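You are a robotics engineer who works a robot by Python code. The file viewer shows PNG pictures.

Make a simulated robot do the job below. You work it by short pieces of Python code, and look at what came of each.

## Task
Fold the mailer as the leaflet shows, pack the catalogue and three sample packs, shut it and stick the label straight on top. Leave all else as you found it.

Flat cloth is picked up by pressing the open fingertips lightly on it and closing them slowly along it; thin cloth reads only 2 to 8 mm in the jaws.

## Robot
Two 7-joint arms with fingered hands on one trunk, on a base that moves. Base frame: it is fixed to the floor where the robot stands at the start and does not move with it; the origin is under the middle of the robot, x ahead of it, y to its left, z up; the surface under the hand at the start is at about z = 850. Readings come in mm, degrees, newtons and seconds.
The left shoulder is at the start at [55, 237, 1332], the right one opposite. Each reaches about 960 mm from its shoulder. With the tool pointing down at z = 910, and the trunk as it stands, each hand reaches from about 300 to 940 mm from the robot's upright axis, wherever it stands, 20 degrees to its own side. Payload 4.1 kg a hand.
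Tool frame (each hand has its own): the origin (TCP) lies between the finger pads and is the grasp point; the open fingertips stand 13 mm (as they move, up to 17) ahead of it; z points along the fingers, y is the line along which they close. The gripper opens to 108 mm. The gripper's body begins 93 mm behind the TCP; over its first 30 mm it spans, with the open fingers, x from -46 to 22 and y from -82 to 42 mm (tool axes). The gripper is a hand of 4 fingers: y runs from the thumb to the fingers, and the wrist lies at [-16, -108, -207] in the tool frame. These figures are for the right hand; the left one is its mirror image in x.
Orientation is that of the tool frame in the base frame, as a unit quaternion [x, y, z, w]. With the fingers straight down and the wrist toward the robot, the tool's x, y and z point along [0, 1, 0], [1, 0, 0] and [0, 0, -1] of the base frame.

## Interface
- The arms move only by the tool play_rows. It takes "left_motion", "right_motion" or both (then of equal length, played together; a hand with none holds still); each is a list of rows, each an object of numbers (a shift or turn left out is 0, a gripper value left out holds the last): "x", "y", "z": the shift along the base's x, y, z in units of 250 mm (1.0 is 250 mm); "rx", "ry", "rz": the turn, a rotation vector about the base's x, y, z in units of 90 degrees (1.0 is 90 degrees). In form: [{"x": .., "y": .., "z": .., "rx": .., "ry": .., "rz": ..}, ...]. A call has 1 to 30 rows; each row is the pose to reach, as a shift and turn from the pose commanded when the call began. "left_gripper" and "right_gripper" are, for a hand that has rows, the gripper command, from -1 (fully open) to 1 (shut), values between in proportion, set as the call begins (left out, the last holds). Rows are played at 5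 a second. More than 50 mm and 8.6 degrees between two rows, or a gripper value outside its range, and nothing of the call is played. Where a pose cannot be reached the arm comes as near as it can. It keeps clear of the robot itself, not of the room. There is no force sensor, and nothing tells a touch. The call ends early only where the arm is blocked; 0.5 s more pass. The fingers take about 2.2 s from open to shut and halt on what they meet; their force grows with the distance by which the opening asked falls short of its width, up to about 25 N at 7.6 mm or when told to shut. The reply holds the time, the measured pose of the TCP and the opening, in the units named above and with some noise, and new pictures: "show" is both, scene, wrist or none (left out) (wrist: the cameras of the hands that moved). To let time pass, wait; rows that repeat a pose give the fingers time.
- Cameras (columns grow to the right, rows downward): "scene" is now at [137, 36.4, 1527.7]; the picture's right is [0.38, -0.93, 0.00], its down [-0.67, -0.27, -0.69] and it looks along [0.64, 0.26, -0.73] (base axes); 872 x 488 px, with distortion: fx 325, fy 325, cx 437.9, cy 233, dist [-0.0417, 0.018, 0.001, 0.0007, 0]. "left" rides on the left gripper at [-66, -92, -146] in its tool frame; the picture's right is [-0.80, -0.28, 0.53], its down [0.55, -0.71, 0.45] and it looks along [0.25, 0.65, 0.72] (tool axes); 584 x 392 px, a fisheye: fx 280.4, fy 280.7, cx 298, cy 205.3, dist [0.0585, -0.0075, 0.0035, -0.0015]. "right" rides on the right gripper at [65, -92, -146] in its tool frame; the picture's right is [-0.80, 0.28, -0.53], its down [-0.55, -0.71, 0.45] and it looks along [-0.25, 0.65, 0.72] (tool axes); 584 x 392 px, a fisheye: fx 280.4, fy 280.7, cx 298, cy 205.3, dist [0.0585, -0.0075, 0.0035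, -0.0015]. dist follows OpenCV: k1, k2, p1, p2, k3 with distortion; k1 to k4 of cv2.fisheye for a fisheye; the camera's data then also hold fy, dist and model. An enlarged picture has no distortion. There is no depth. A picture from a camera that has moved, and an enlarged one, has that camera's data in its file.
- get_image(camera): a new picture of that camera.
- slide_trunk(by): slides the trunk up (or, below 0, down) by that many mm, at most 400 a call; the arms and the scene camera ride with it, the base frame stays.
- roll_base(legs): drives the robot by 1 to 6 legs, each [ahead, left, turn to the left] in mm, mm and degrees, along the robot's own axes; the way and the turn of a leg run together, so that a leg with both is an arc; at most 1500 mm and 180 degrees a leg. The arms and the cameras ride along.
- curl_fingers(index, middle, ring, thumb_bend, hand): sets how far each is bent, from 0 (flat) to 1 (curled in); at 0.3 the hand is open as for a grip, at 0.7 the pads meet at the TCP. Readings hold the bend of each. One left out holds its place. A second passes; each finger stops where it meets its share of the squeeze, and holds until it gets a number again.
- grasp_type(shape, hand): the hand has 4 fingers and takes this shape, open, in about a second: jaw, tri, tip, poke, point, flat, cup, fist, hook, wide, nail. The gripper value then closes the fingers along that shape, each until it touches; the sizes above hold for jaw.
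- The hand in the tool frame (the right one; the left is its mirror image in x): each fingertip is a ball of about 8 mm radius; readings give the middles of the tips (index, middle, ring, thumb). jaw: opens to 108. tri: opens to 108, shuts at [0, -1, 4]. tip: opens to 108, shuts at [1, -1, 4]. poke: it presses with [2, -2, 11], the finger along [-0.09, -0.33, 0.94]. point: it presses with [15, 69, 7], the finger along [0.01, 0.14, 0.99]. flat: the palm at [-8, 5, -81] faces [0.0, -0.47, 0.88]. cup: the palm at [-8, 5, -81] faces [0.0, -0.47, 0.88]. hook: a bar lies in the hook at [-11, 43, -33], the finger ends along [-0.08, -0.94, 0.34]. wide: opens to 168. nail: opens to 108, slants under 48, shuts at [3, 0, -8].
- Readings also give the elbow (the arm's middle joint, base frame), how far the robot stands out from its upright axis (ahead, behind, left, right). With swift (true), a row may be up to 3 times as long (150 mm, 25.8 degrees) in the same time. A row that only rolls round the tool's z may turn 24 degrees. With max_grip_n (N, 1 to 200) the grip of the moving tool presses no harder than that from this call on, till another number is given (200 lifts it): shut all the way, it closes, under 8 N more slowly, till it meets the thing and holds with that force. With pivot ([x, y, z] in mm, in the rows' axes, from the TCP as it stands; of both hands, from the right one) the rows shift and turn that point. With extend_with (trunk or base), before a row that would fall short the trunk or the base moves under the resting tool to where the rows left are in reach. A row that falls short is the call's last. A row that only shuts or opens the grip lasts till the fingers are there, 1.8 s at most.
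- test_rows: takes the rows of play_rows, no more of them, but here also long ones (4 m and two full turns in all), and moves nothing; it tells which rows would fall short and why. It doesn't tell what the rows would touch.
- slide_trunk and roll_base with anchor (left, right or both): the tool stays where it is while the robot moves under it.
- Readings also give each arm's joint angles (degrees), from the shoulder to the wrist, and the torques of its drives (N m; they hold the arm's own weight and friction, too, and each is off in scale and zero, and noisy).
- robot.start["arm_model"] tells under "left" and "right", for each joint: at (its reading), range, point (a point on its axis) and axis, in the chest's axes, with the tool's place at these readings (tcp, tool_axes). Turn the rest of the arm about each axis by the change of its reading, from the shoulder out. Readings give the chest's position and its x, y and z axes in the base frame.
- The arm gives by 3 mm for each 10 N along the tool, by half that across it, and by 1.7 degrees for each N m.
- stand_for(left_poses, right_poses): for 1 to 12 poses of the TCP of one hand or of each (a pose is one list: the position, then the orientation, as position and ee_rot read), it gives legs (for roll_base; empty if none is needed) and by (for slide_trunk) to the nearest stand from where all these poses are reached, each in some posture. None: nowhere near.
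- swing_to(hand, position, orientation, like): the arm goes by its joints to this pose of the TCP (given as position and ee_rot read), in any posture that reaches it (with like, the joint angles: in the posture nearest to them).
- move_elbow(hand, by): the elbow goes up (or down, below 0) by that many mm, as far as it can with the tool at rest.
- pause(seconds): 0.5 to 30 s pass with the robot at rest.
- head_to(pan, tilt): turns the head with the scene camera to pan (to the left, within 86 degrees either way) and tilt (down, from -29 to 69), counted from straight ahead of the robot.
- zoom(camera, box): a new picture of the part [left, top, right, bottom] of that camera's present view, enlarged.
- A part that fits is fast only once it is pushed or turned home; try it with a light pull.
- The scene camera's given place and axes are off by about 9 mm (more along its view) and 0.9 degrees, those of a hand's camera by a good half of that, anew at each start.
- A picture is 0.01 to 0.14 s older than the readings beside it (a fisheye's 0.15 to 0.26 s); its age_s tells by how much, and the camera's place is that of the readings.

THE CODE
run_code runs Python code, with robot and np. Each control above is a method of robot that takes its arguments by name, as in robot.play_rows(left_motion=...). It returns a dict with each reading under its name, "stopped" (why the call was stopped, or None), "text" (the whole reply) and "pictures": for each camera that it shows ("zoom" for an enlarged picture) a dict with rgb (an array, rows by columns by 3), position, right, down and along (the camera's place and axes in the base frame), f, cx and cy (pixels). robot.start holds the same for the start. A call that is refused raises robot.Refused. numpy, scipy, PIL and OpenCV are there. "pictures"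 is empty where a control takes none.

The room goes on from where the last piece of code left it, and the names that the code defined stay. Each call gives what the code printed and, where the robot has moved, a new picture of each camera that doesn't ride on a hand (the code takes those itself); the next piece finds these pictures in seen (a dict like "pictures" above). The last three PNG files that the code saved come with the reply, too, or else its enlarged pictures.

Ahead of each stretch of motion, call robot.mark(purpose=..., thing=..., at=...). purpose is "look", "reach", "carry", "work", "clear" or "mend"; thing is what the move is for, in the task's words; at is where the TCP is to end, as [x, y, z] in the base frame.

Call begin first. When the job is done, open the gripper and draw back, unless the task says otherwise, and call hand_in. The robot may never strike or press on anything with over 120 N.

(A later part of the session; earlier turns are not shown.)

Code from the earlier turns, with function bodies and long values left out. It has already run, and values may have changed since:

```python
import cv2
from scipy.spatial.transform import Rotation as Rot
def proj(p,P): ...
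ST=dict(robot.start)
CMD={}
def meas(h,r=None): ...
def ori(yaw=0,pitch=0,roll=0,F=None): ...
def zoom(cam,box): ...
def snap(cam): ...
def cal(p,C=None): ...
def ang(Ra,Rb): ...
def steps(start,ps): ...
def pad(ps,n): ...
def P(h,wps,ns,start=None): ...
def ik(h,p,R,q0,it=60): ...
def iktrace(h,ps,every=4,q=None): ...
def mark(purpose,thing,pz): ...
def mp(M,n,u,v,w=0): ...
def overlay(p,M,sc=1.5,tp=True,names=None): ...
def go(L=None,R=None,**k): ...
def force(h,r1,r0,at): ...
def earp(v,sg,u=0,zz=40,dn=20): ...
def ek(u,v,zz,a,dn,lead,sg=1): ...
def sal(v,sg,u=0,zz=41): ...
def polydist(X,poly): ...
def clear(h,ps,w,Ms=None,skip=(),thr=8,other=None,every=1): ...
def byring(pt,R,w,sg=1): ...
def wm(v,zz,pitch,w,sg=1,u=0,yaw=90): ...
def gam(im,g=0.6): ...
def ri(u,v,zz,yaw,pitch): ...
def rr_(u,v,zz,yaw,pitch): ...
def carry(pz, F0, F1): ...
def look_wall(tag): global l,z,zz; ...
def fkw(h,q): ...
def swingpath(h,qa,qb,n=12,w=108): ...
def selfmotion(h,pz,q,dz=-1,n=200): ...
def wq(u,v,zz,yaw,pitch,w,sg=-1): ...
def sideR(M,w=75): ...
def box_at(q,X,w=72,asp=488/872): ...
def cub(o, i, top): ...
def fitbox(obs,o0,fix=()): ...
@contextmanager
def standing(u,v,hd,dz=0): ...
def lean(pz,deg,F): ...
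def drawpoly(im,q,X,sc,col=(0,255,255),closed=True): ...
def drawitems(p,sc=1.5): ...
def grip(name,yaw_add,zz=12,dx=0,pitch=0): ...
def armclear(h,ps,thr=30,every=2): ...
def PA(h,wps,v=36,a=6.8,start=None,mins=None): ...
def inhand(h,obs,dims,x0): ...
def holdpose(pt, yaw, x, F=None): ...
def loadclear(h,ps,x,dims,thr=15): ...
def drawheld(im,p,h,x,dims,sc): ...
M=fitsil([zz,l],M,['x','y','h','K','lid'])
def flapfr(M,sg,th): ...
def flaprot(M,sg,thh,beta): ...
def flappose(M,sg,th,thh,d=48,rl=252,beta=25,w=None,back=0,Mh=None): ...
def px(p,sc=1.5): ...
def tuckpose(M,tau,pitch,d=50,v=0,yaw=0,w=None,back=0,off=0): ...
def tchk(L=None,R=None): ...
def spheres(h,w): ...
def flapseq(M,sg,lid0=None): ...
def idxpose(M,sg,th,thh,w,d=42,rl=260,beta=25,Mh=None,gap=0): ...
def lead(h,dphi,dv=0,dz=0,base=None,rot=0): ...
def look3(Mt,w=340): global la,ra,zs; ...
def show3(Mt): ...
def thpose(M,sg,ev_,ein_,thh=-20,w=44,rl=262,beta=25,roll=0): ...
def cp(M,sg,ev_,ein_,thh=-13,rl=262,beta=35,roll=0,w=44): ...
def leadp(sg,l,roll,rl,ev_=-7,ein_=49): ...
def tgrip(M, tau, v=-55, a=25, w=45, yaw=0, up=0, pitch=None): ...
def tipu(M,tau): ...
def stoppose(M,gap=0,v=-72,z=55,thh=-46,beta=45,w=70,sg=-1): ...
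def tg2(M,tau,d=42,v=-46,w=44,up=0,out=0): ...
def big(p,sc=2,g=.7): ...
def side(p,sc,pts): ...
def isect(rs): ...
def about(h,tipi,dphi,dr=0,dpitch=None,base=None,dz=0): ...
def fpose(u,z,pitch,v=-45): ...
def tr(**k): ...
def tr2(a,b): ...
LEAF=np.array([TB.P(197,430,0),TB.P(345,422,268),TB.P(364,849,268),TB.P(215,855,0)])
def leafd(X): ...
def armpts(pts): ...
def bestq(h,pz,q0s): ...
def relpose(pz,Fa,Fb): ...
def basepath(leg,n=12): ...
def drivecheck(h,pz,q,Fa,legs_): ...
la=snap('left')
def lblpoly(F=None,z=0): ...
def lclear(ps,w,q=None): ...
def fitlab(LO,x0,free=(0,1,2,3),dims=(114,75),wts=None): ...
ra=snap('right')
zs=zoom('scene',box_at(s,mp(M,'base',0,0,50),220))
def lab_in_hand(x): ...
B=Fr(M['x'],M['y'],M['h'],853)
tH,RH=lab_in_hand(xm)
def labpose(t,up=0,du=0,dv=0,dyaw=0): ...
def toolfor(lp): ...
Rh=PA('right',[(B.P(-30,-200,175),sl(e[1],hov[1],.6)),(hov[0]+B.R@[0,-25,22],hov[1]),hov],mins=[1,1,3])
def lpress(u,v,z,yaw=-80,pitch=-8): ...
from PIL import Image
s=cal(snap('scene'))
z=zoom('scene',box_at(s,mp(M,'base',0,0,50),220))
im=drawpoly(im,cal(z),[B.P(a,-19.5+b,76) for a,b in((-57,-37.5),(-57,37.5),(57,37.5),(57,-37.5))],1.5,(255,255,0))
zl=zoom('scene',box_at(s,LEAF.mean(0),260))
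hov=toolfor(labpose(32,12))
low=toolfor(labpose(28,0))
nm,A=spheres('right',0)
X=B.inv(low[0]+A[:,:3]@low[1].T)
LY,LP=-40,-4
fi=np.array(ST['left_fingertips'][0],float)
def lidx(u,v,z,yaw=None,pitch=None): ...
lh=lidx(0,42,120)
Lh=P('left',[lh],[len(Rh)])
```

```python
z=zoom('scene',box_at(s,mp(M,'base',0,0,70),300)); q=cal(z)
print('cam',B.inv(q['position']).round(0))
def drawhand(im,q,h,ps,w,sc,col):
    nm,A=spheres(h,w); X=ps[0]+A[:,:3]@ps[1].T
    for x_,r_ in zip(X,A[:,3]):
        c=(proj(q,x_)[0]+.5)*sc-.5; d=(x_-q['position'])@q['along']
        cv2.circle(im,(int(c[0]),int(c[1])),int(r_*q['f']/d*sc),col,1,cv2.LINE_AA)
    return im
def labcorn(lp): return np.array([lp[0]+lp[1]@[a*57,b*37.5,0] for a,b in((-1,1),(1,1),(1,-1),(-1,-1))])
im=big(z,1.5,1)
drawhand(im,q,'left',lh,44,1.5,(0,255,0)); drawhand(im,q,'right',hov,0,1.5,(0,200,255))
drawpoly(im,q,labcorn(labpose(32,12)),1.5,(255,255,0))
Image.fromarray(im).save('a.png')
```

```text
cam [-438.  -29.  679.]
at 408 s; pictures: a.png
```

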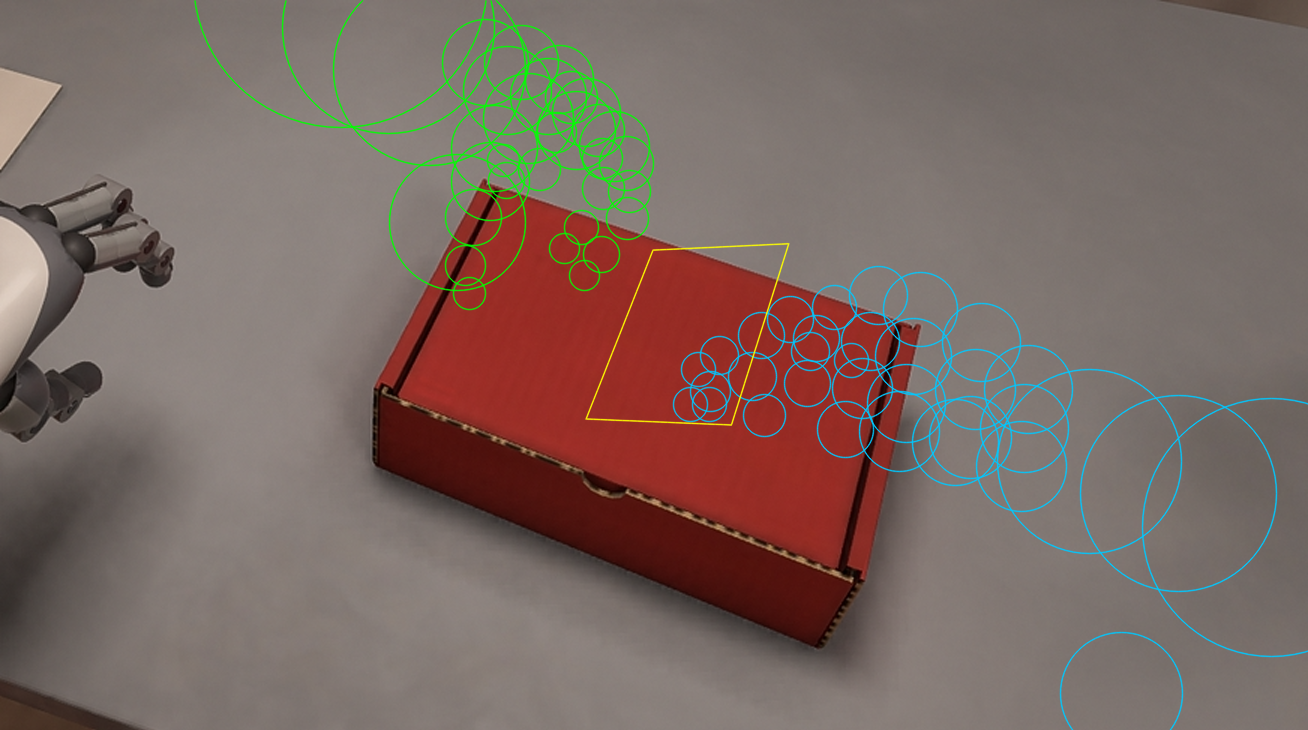

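```python
mark('carry','label',hov)
r=go(Lh,Rh)
import time; time.sleep(0.4)
def look_lab(lp=None,w=220):
    global zs,la,ra,s
    s=cal(snap('scene')); zs=zoom('scene',box_at(s,mp(M,'base',0,0,70),w)); la=snap('left'); ra=snap('right')
    if lp is None:
        p,R=meas('right'); lp=(p+R@tH,R@RH)
    tg=[B.P(a,-19.5+b,76+a*0.0175) for a,b in((-57,-37.5),(-57,37.5),(57,37.5),(57,-37.5))]
    for n_,p_,sc in(('a',zs,1.5),('b',la,2.2),('c',ra,2.2)):
        im=big(p_,sc,.8); q=cal(p_)
        drawpoly(im,q,labcorn(lp),sc,(0,255,255)); drawpoly(im,q,tg,sc,(255,255,0))
        Image.fromarray(im).save(n_+'.png')
look_lab()
```

```text
left 13 [20.1  5.3]
right 13 [43.7  6. ]
every row is in reach
t 410.9
left tcpB [-17.2  68.  127.2] errB [-0.4  0.6  0.6] ang 0.4 w 43.9 q [68.0, 56.6, -91.4, 124.3, 39.3, -47.7, 57.0] elbB [-214.  443.  438.]
   tipsB [[-0.6, 42.5, 120.7], [11.9, 56.4, 120.0], [-2.1, 91.6, 187.3], [-38.6, 90.9, 127.2]] bend [0.53, 0.53, 0.95, 0.54]
right tcpB [-44.2 -29.6 120.5] errB [-0.   3.2 -1.1] ang 0.3 w 0.0 q [33.4, 41.2, -68.2, 85.4, -3.6, 49.4, 42.3] elbB [-240. -489.  236.]
   tipsB [[-53.6, -26.0, 121.1], [-34.8, -25.0, 121.5], [-15.8, -92.0, 154.6], [-44.4, -31.3, 111.3]] bend [0.71, 0.71, 1.0, 0.69]
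at 411 s; pictures: scene, a.png, b.png, c.png
```

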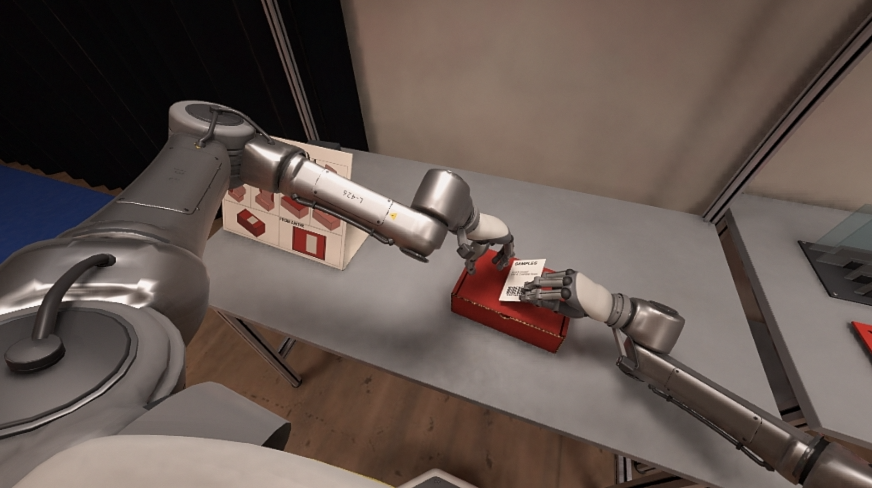

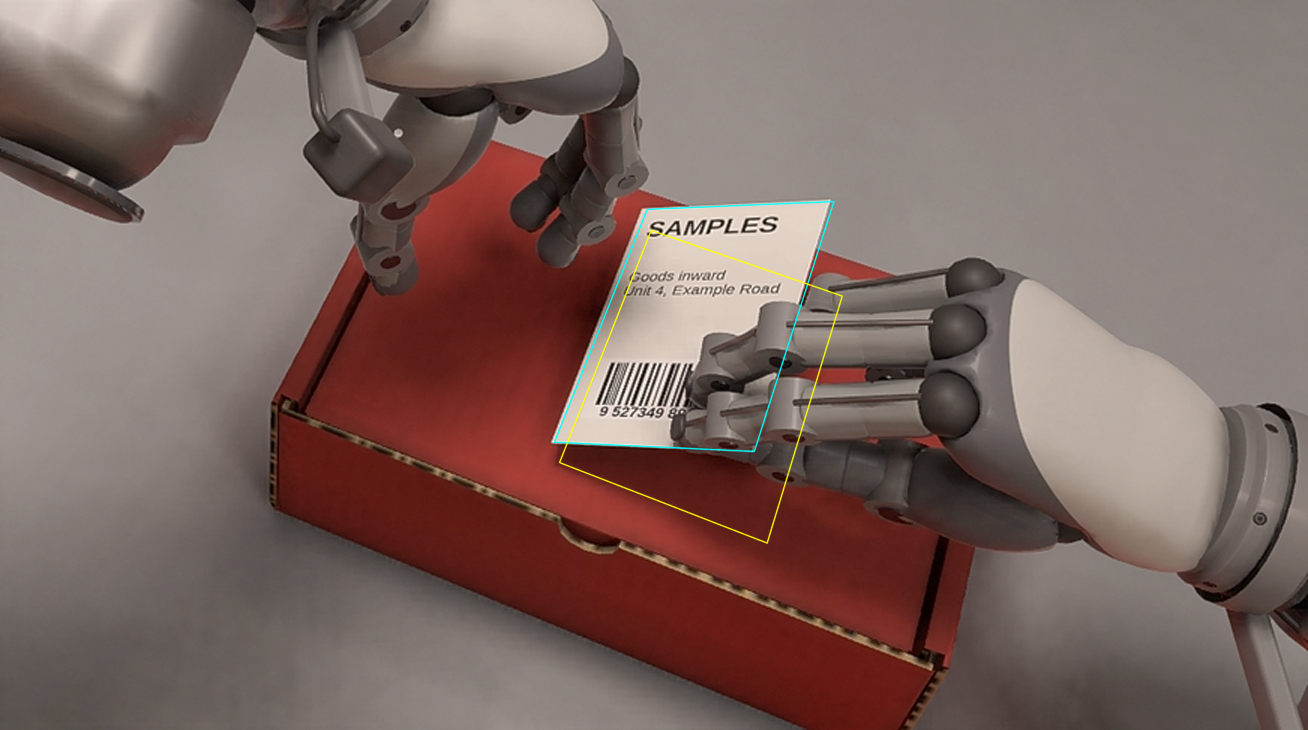

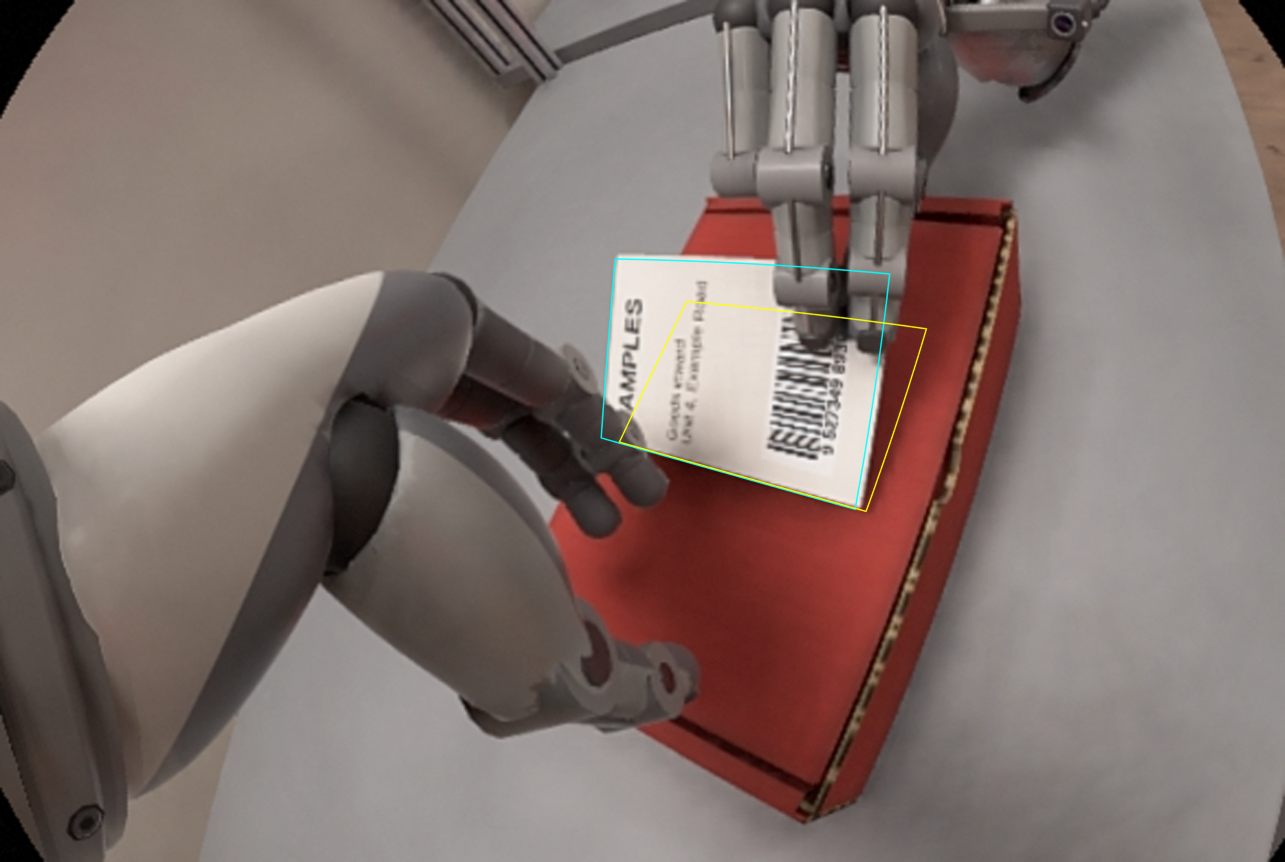

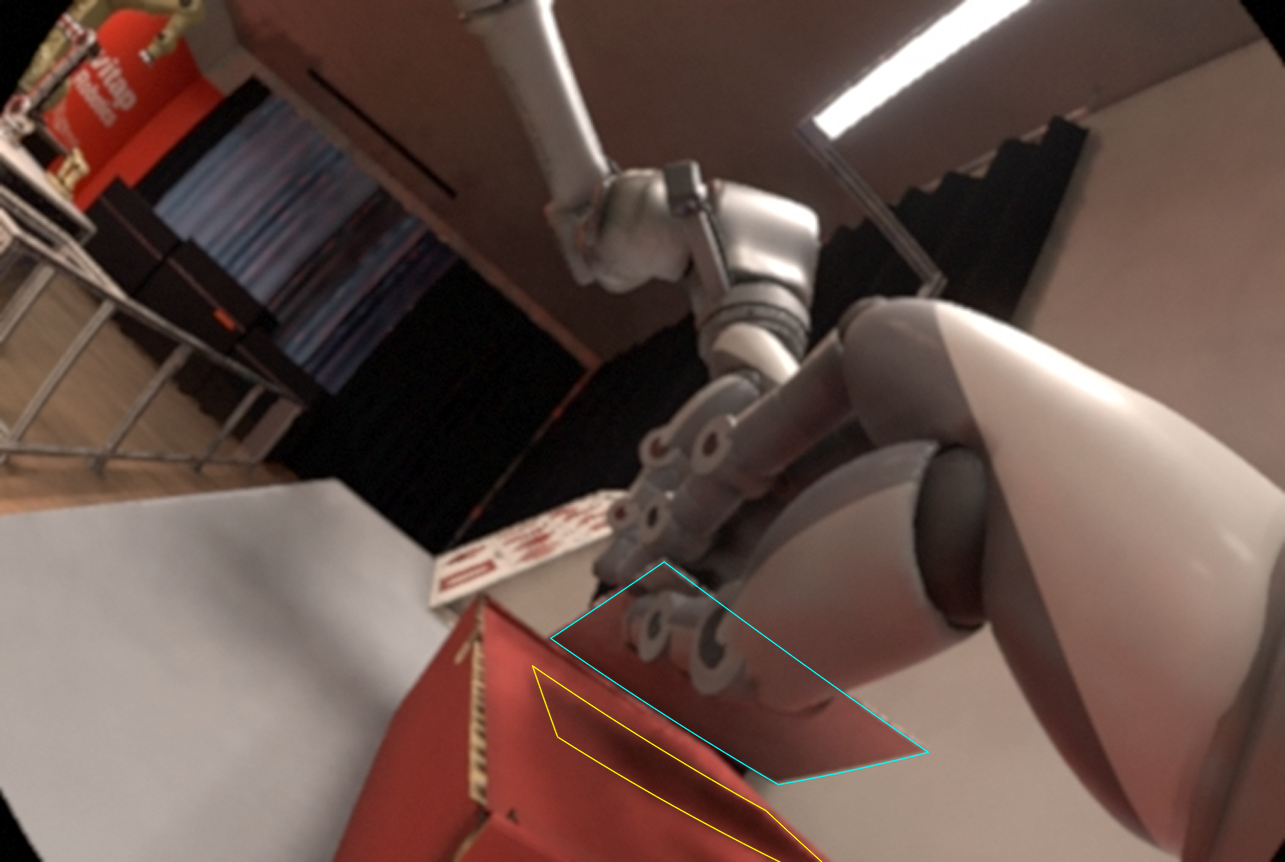

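```python
p,R=meas('right'); lp=(p+R@tH,R@RH); print(B.inv(labcorn(lp)).round(1))
z1=zoom('scene',box_at(s,lp[0],100))
z2=zoom('left',box_at(cal(la),B.P(-15,0,85),260,392/584))
z3=zoom('right',box_at(cal(ra),lp[0]-[0,0,10],260,392/584))
for n_,p_,sc in(('a',z1,1.5),('b',z2,2.2),('c',z3,2.2)):
    im=big(p_,sc,.8); Image.fromarray(im).save(n_+'.png'); print(p_['rgb'].shape,((proj(cal(p_),labcorn(lp))+.5)*sc-.5).round(0).tolist())
```

```text
[[-57.1  21.3  86.5]
 [ 56.9  21.4  88.5]
 [ 56.3 -42.4 127.9]
 [-57.7 -42.5 125.8]]
(487, 872, 3) [[339.0, 636.0], [544.0, 122.0], [956.0, 105.0], [780.0, 657.0]]
(584, 584, 3) [[764.0, 818.0], [253.0, 674.0], [278.0, 312.0], [850.0, 329.0]]
(584, 584, 3) [[291.0, 493.0], [731.0, 806.0], [1047.0, 761.0], [503.0, 345.0]]
at 411 s; pictures: a.png, b.png, c.png
```

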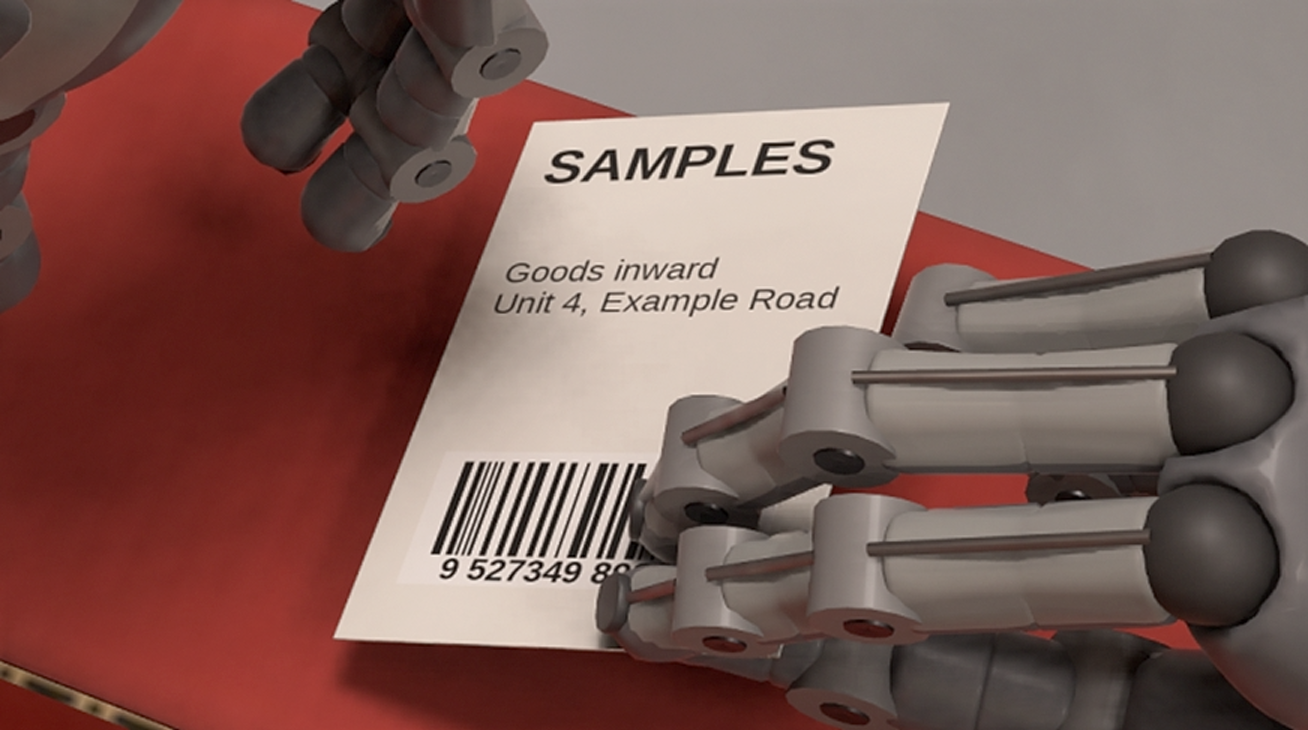

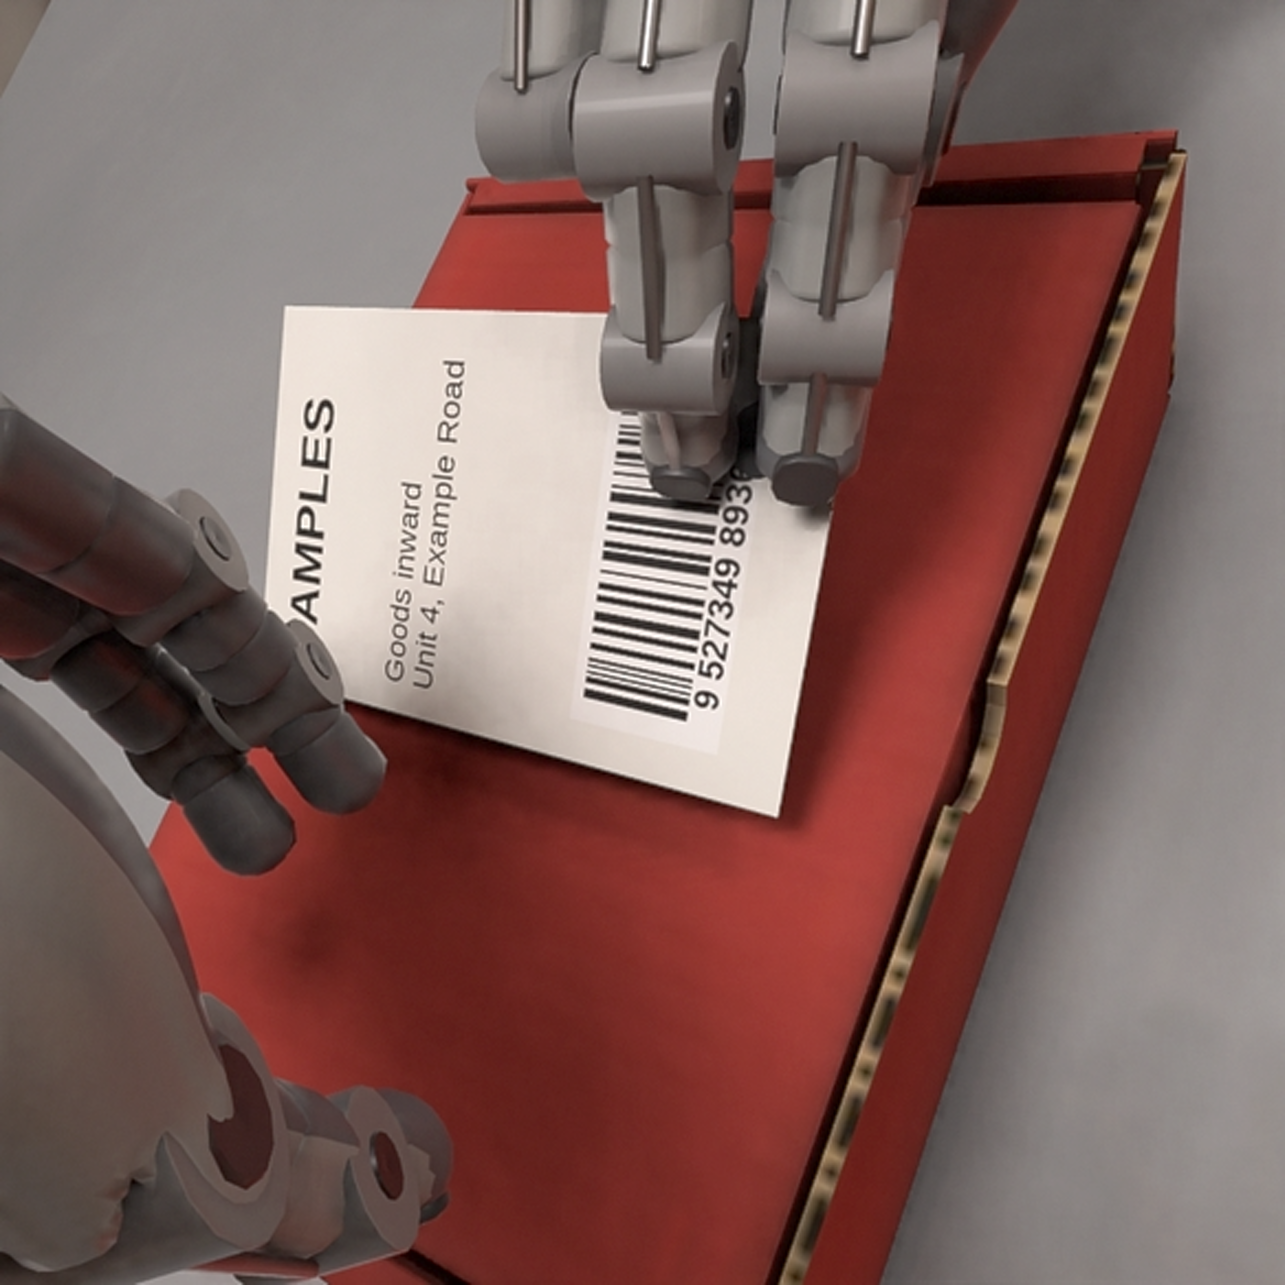

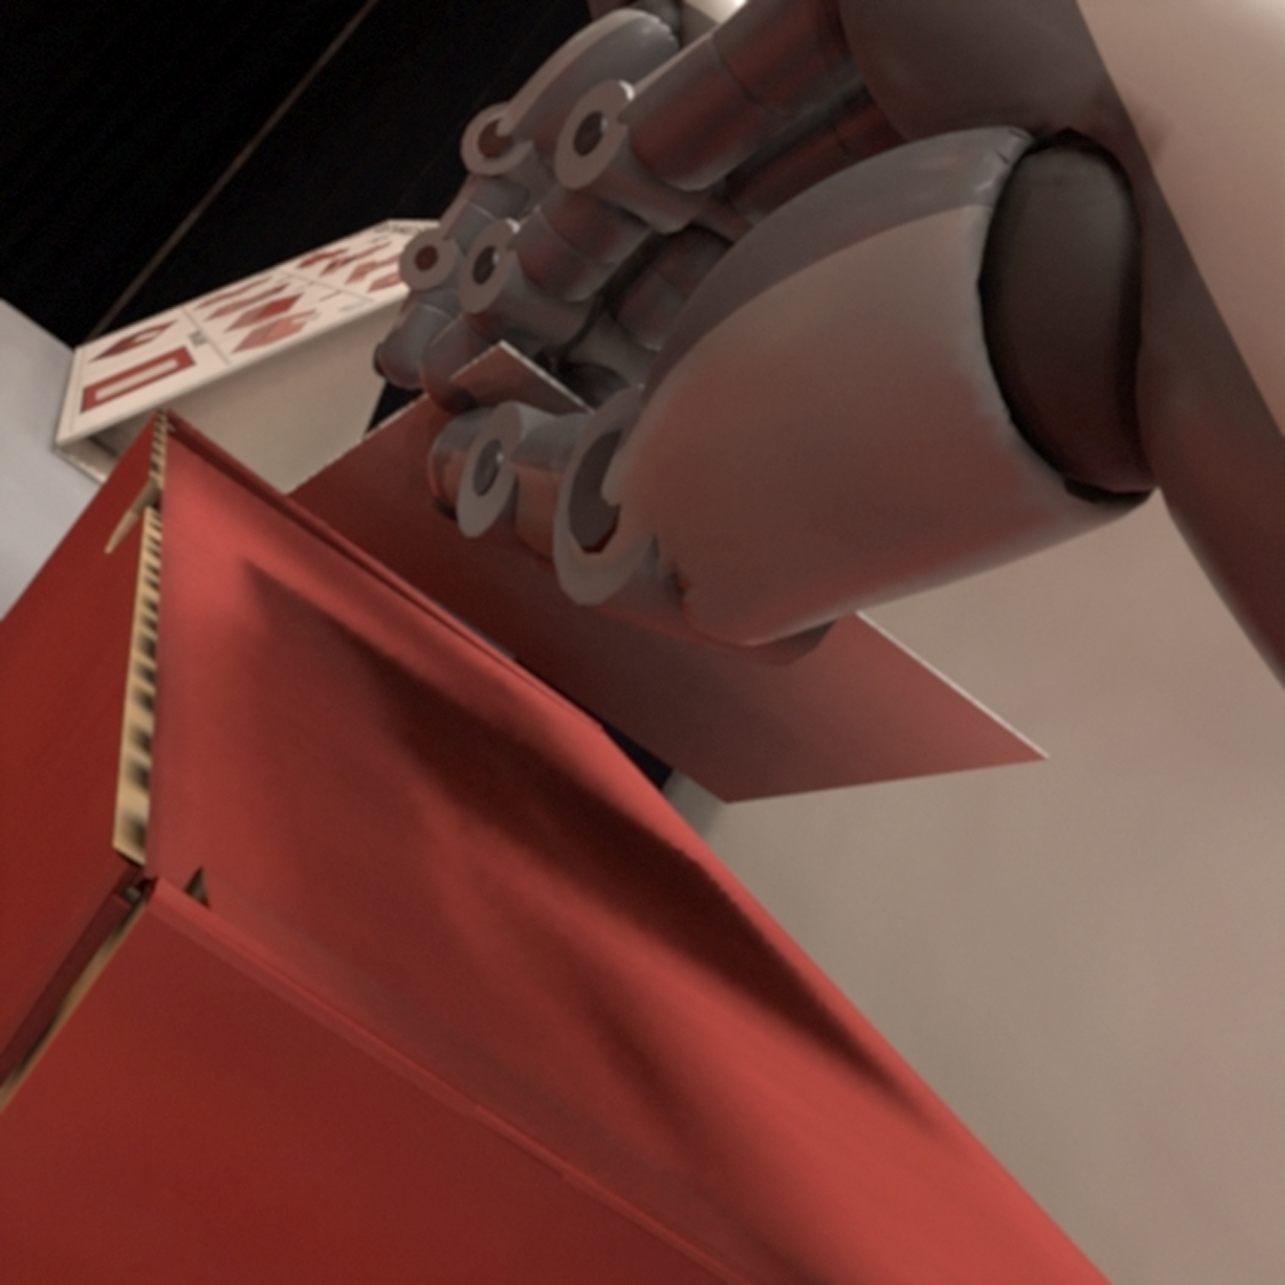

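```python
c1,c2,c3=cal(z1),cal(z2),cal(z3)
LO=[(c1,1.5,(-1,1),(334,637)),(c1,1.5,(1,1),(534,122)),(c1,1.5,(1,-1),(949,102)),(c1,1.5,(-1,-1),(779,657)),
(c2,2.2,(-1,1),(778,816)),(c2,2.2,(1,-1),(286,306)),
(c3,2.2,(-1,1),(286,494)),(c3,2.2,(1,1),(727,803)),(c3,2.2,(1,-1),(1048,757)),(c3,2.2,(-1,-1),(503,341))]
x0=np.r_[lp[0],Rot.from_matrix(lp[1]).as_euler('ZYX',degrees=True),114,75]
xa=fitlab(LO,x0,(0,1,2,3,4,5)); print(B.inv(xa[:3]).round(1),(xa-x0).round(2))
xs=fitlab(LO[:4],x0,(0,1,3)); print(B.inv(xs[:3]).round(1),(xs-x0).round(2))
xb=fitlab(LO,x0,(0,1,2,3,4,5,6,7)); print(B.inv(xb[:3]).round(1),(xb-x0).round(2))
lpa=(xa[:3],Rot.from_euler('ZYX',xa[3:6],degrees=True).as_matrix()); print(B.inv(labcorn(lpa)).round(1))
Image.fromarray(overlay(z2,M,2.2,tp=False,names=['F','K','lid','oR','oL','sR','sL'])).save('b.png')
Image.fromarray(overlay(z3,M,2.2,tp=False,names=['F','K','lid','oR','oL','sR','sL'])).save('c.png')
Image.fromarray(overlay(zs,M,1.5,tp=False,names=['F','K','lid','oR','oL','sR','sL'])).save('a.png')
```

```text
[ 0.8  0.7  1.3  0.5  0.7  0.6  0.2  0.5 -1.3  0.4 -1.5  1.4  0.3 -0.7
  0.1 -0.3 -0.9 -0.3 -0.4  0. ]
[ -1.2 -10.5 107.4] [-0.8  -0.02  0.18  0.26 -0.1  -0.21  0.    0.  ]
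[ 0.3  0.2  0.2  0.  -0.3  0.  -0.2 -0.2]
[ -0.7  -9.6 107.2] [-0.36  0.85  0.    0.5   0.    0.    0.    0.  ]
[ 0.4  0.7  0.8  0.5  1.1  0.6  0.6  0.5 -1.4  0.8 -1.6  1.   0.1 -0.5
 -0.3 -0.2 -0.4 -0.3 -0.2 -0.1]
[ -1.2 -10.4 107.3] [-0.77  0.04  0.13  0.29 -0.1  -0.22  0.06  0.89]
[[-58.   21.1  86.4]
 [ 56.   21.7  88.7]
 [ 55.6 -42.  128.3]
 [-58.4 -42.6 126. ]]
at 411 s; pictures: b.png, c.png, a.png
```

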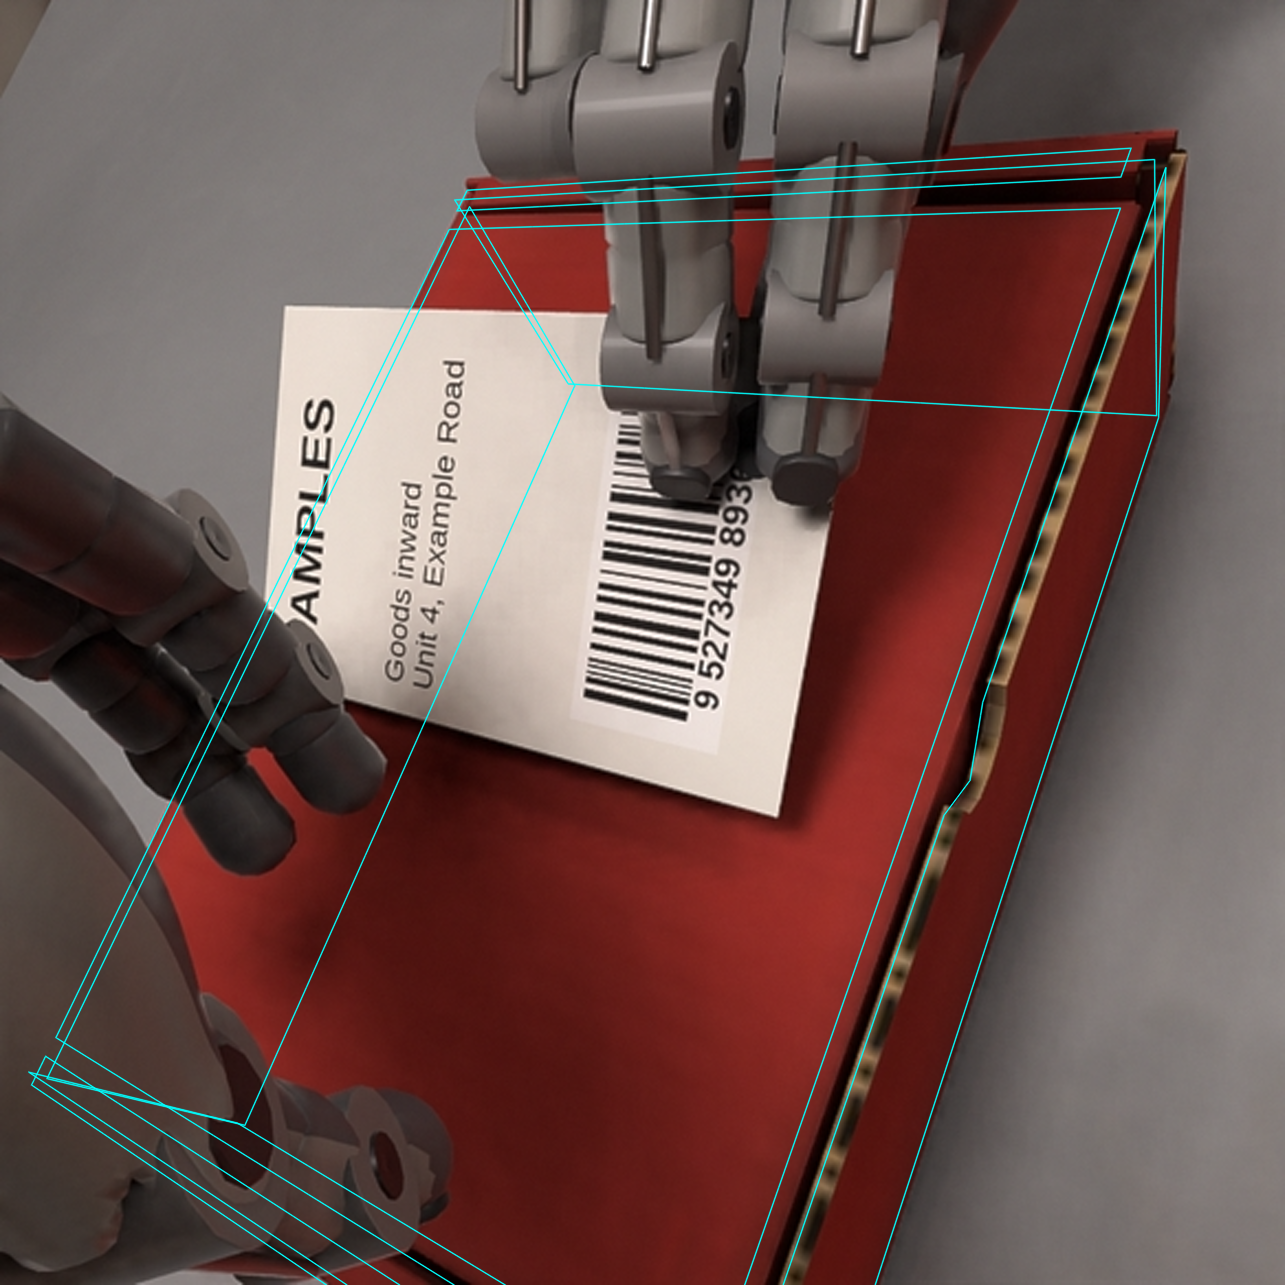

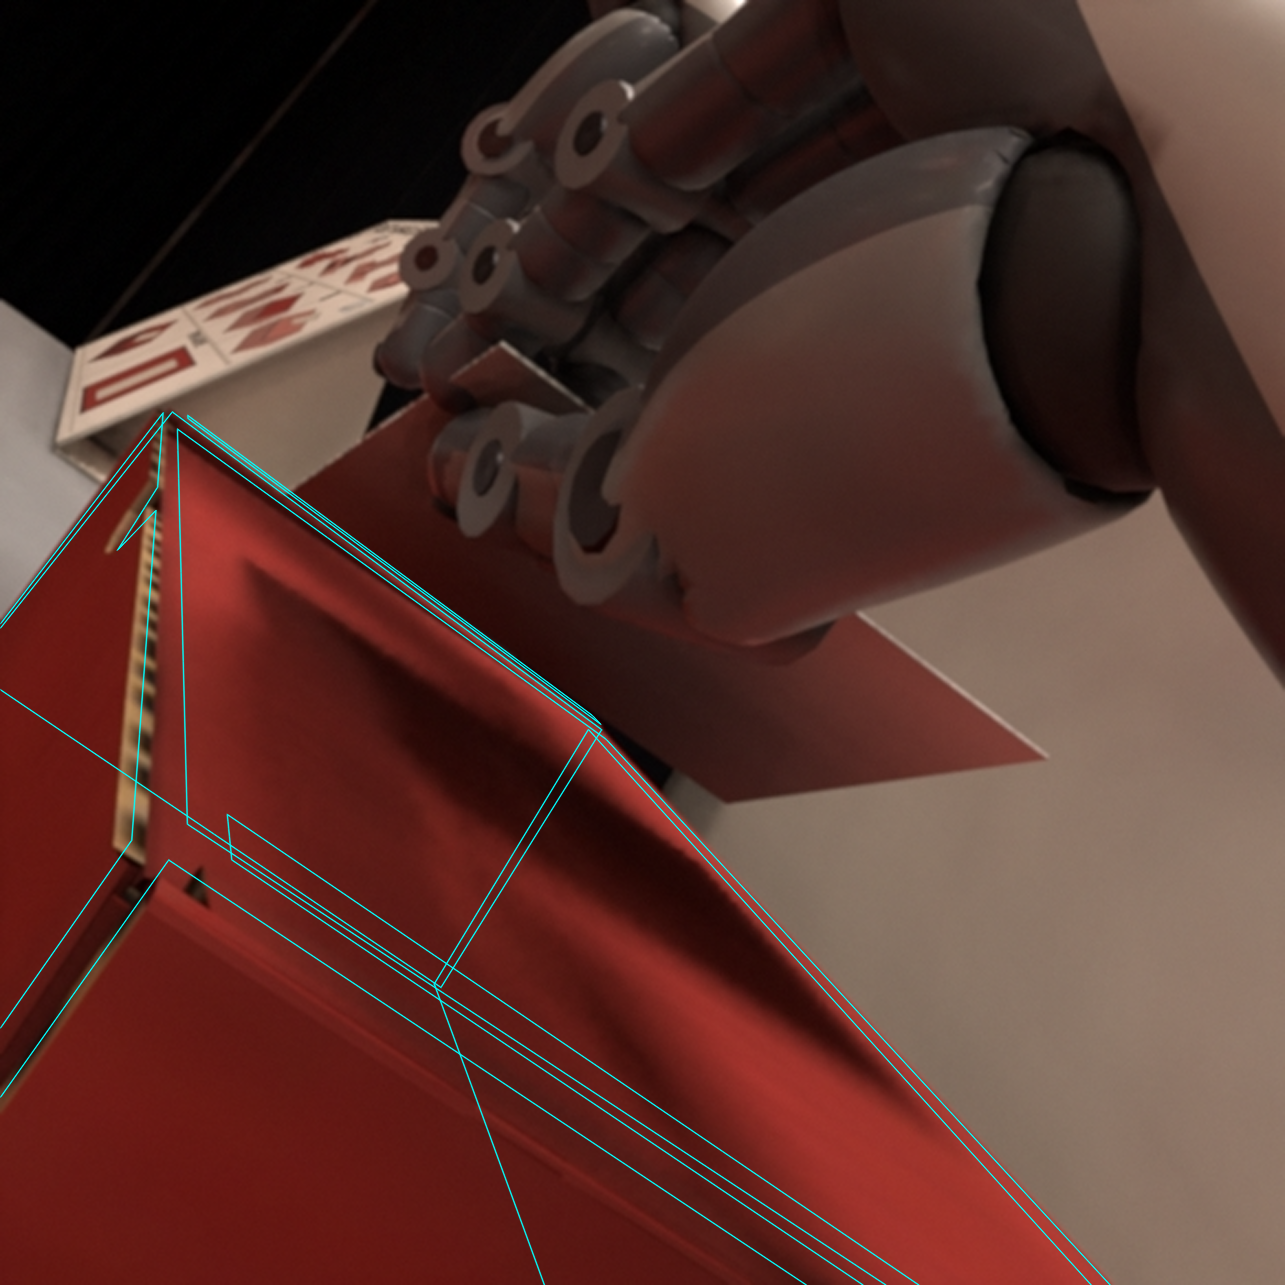

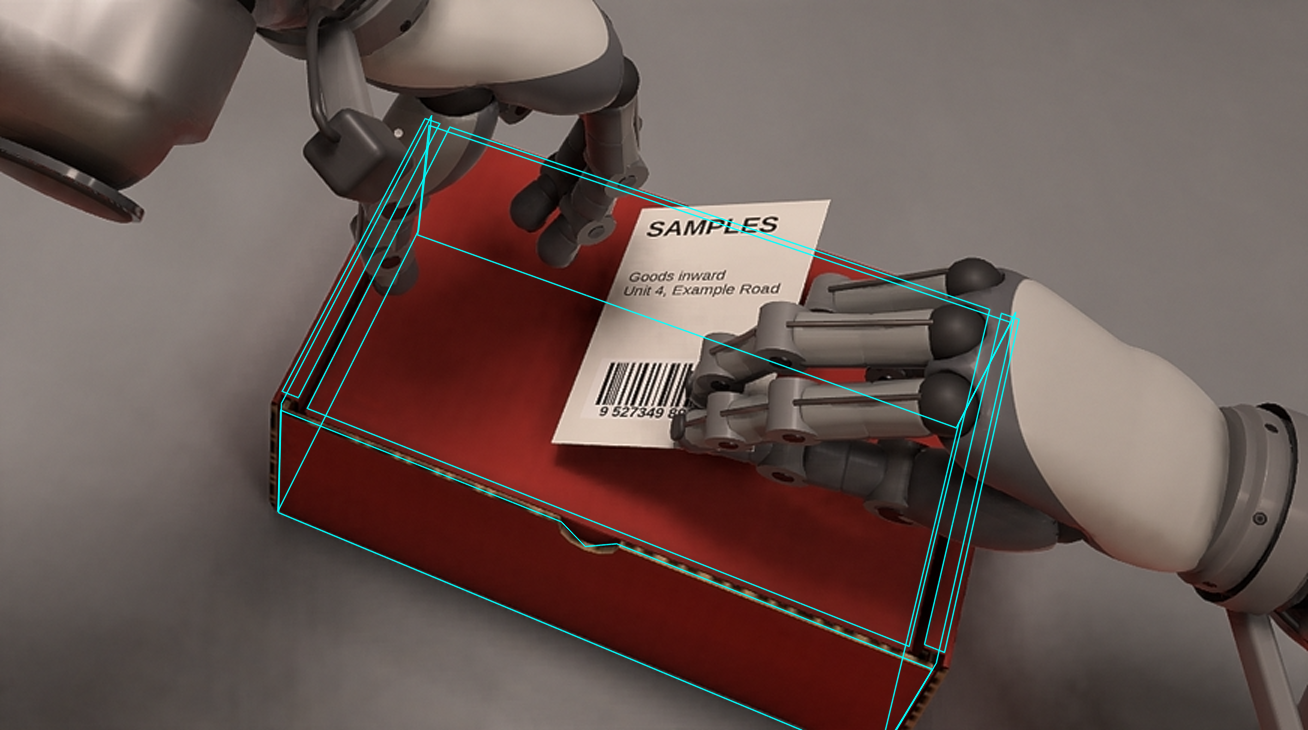

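```python
tH,RH=lab_in_hand(xa)
r0=dict(ST)
T0=27
low=toolfor(labpose(T0,0.5,0,-2))
Rr=P('right',[toolfor(labpose(30,5,0,-2.5)),low],[2,2]); 
Ll=P('left',[lidx(0,22,112),lidx(0,8,99),lidx(0,7,88.5)],[2,2,3])
Rr=pad(Rr,len(Ll))
clear('left',Ll,44,thr=8,other=(Rr,0)); clear('right',Rr,0,thr=10)
mark('carry','label',low)
r1=go(Ll,Rr)
print(force('left',r1,r0,fi)); print(force('right',r1,r0,(0,0,0)))
time.sleep(0.3); look_lab(w=160)
p,R=meas('right'); print(B.inv(labcorn((p+R@tH,R@RH))).round(1))
```

```text
left lid 5:midT+8 6:midT+6
left 7 [11.8  0. ]
right 7 [5.2 1.7]
every row is in reach
t 412.8
left tcpB [-15.6  31.9  97.4] errB [ 1.1 -0.5  2.3] ang 0.5 w 43.5 q [65.4, 50.0, -91.8, 120.3, 34.2, -49.3, 60.3] elbB [-198.  414.  407.]
   tipsB [[-0.8, 7.4, 92.0], [13.5, 20.3, 90.3], [-0.9, 55.6, 157.5], [-37.1, 54.7, 97.2]] bend [0.55, 0.53, 0.95, 0.54]
right tcpB [-44.6 -34.8 104.7] errB [-1.3  2.6 -0.7] ang 0.3 w 0.0 q [31.2, 38.2, -67.3, 79.9, -1.5, 56.2, 38.8] elbB [-254. -478.  216.]
   tipsB [[-54.0, -31.2, 105.7], [-35.2, -30.3, 106.1], [-16.1, -99.9, 133.0], [-44.9, -35.6, 95.4]] bend [0.71, 0.71, 1.0, 0.69]
(array([2. , 1.9, 5.9]), array([-2.3, -1.5, -3.4,  0.6,  0.9,  0.2, -0. ]), array([ 0.9,  0.4, -0.5, -0.1, -0. ,  0.1,  0. ]))
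(array([-0.2, -2. , -1.8]), array([ 1.2, -1.3,  0.1,  1. ,  0.3,  0.2, -0. ]), array([ 0.1, -0. , -0.5, -0. ,  0.1,  0. , -0. ]))
[[-58.6  18.7  75.3]
 [ 55.4  19.   76.7]
 [ 55.2 -48.  110.6]
 [-58.8 -48.2 109.2]]
at 413 s; pictures: scene, a.png, b.png, c.png
```

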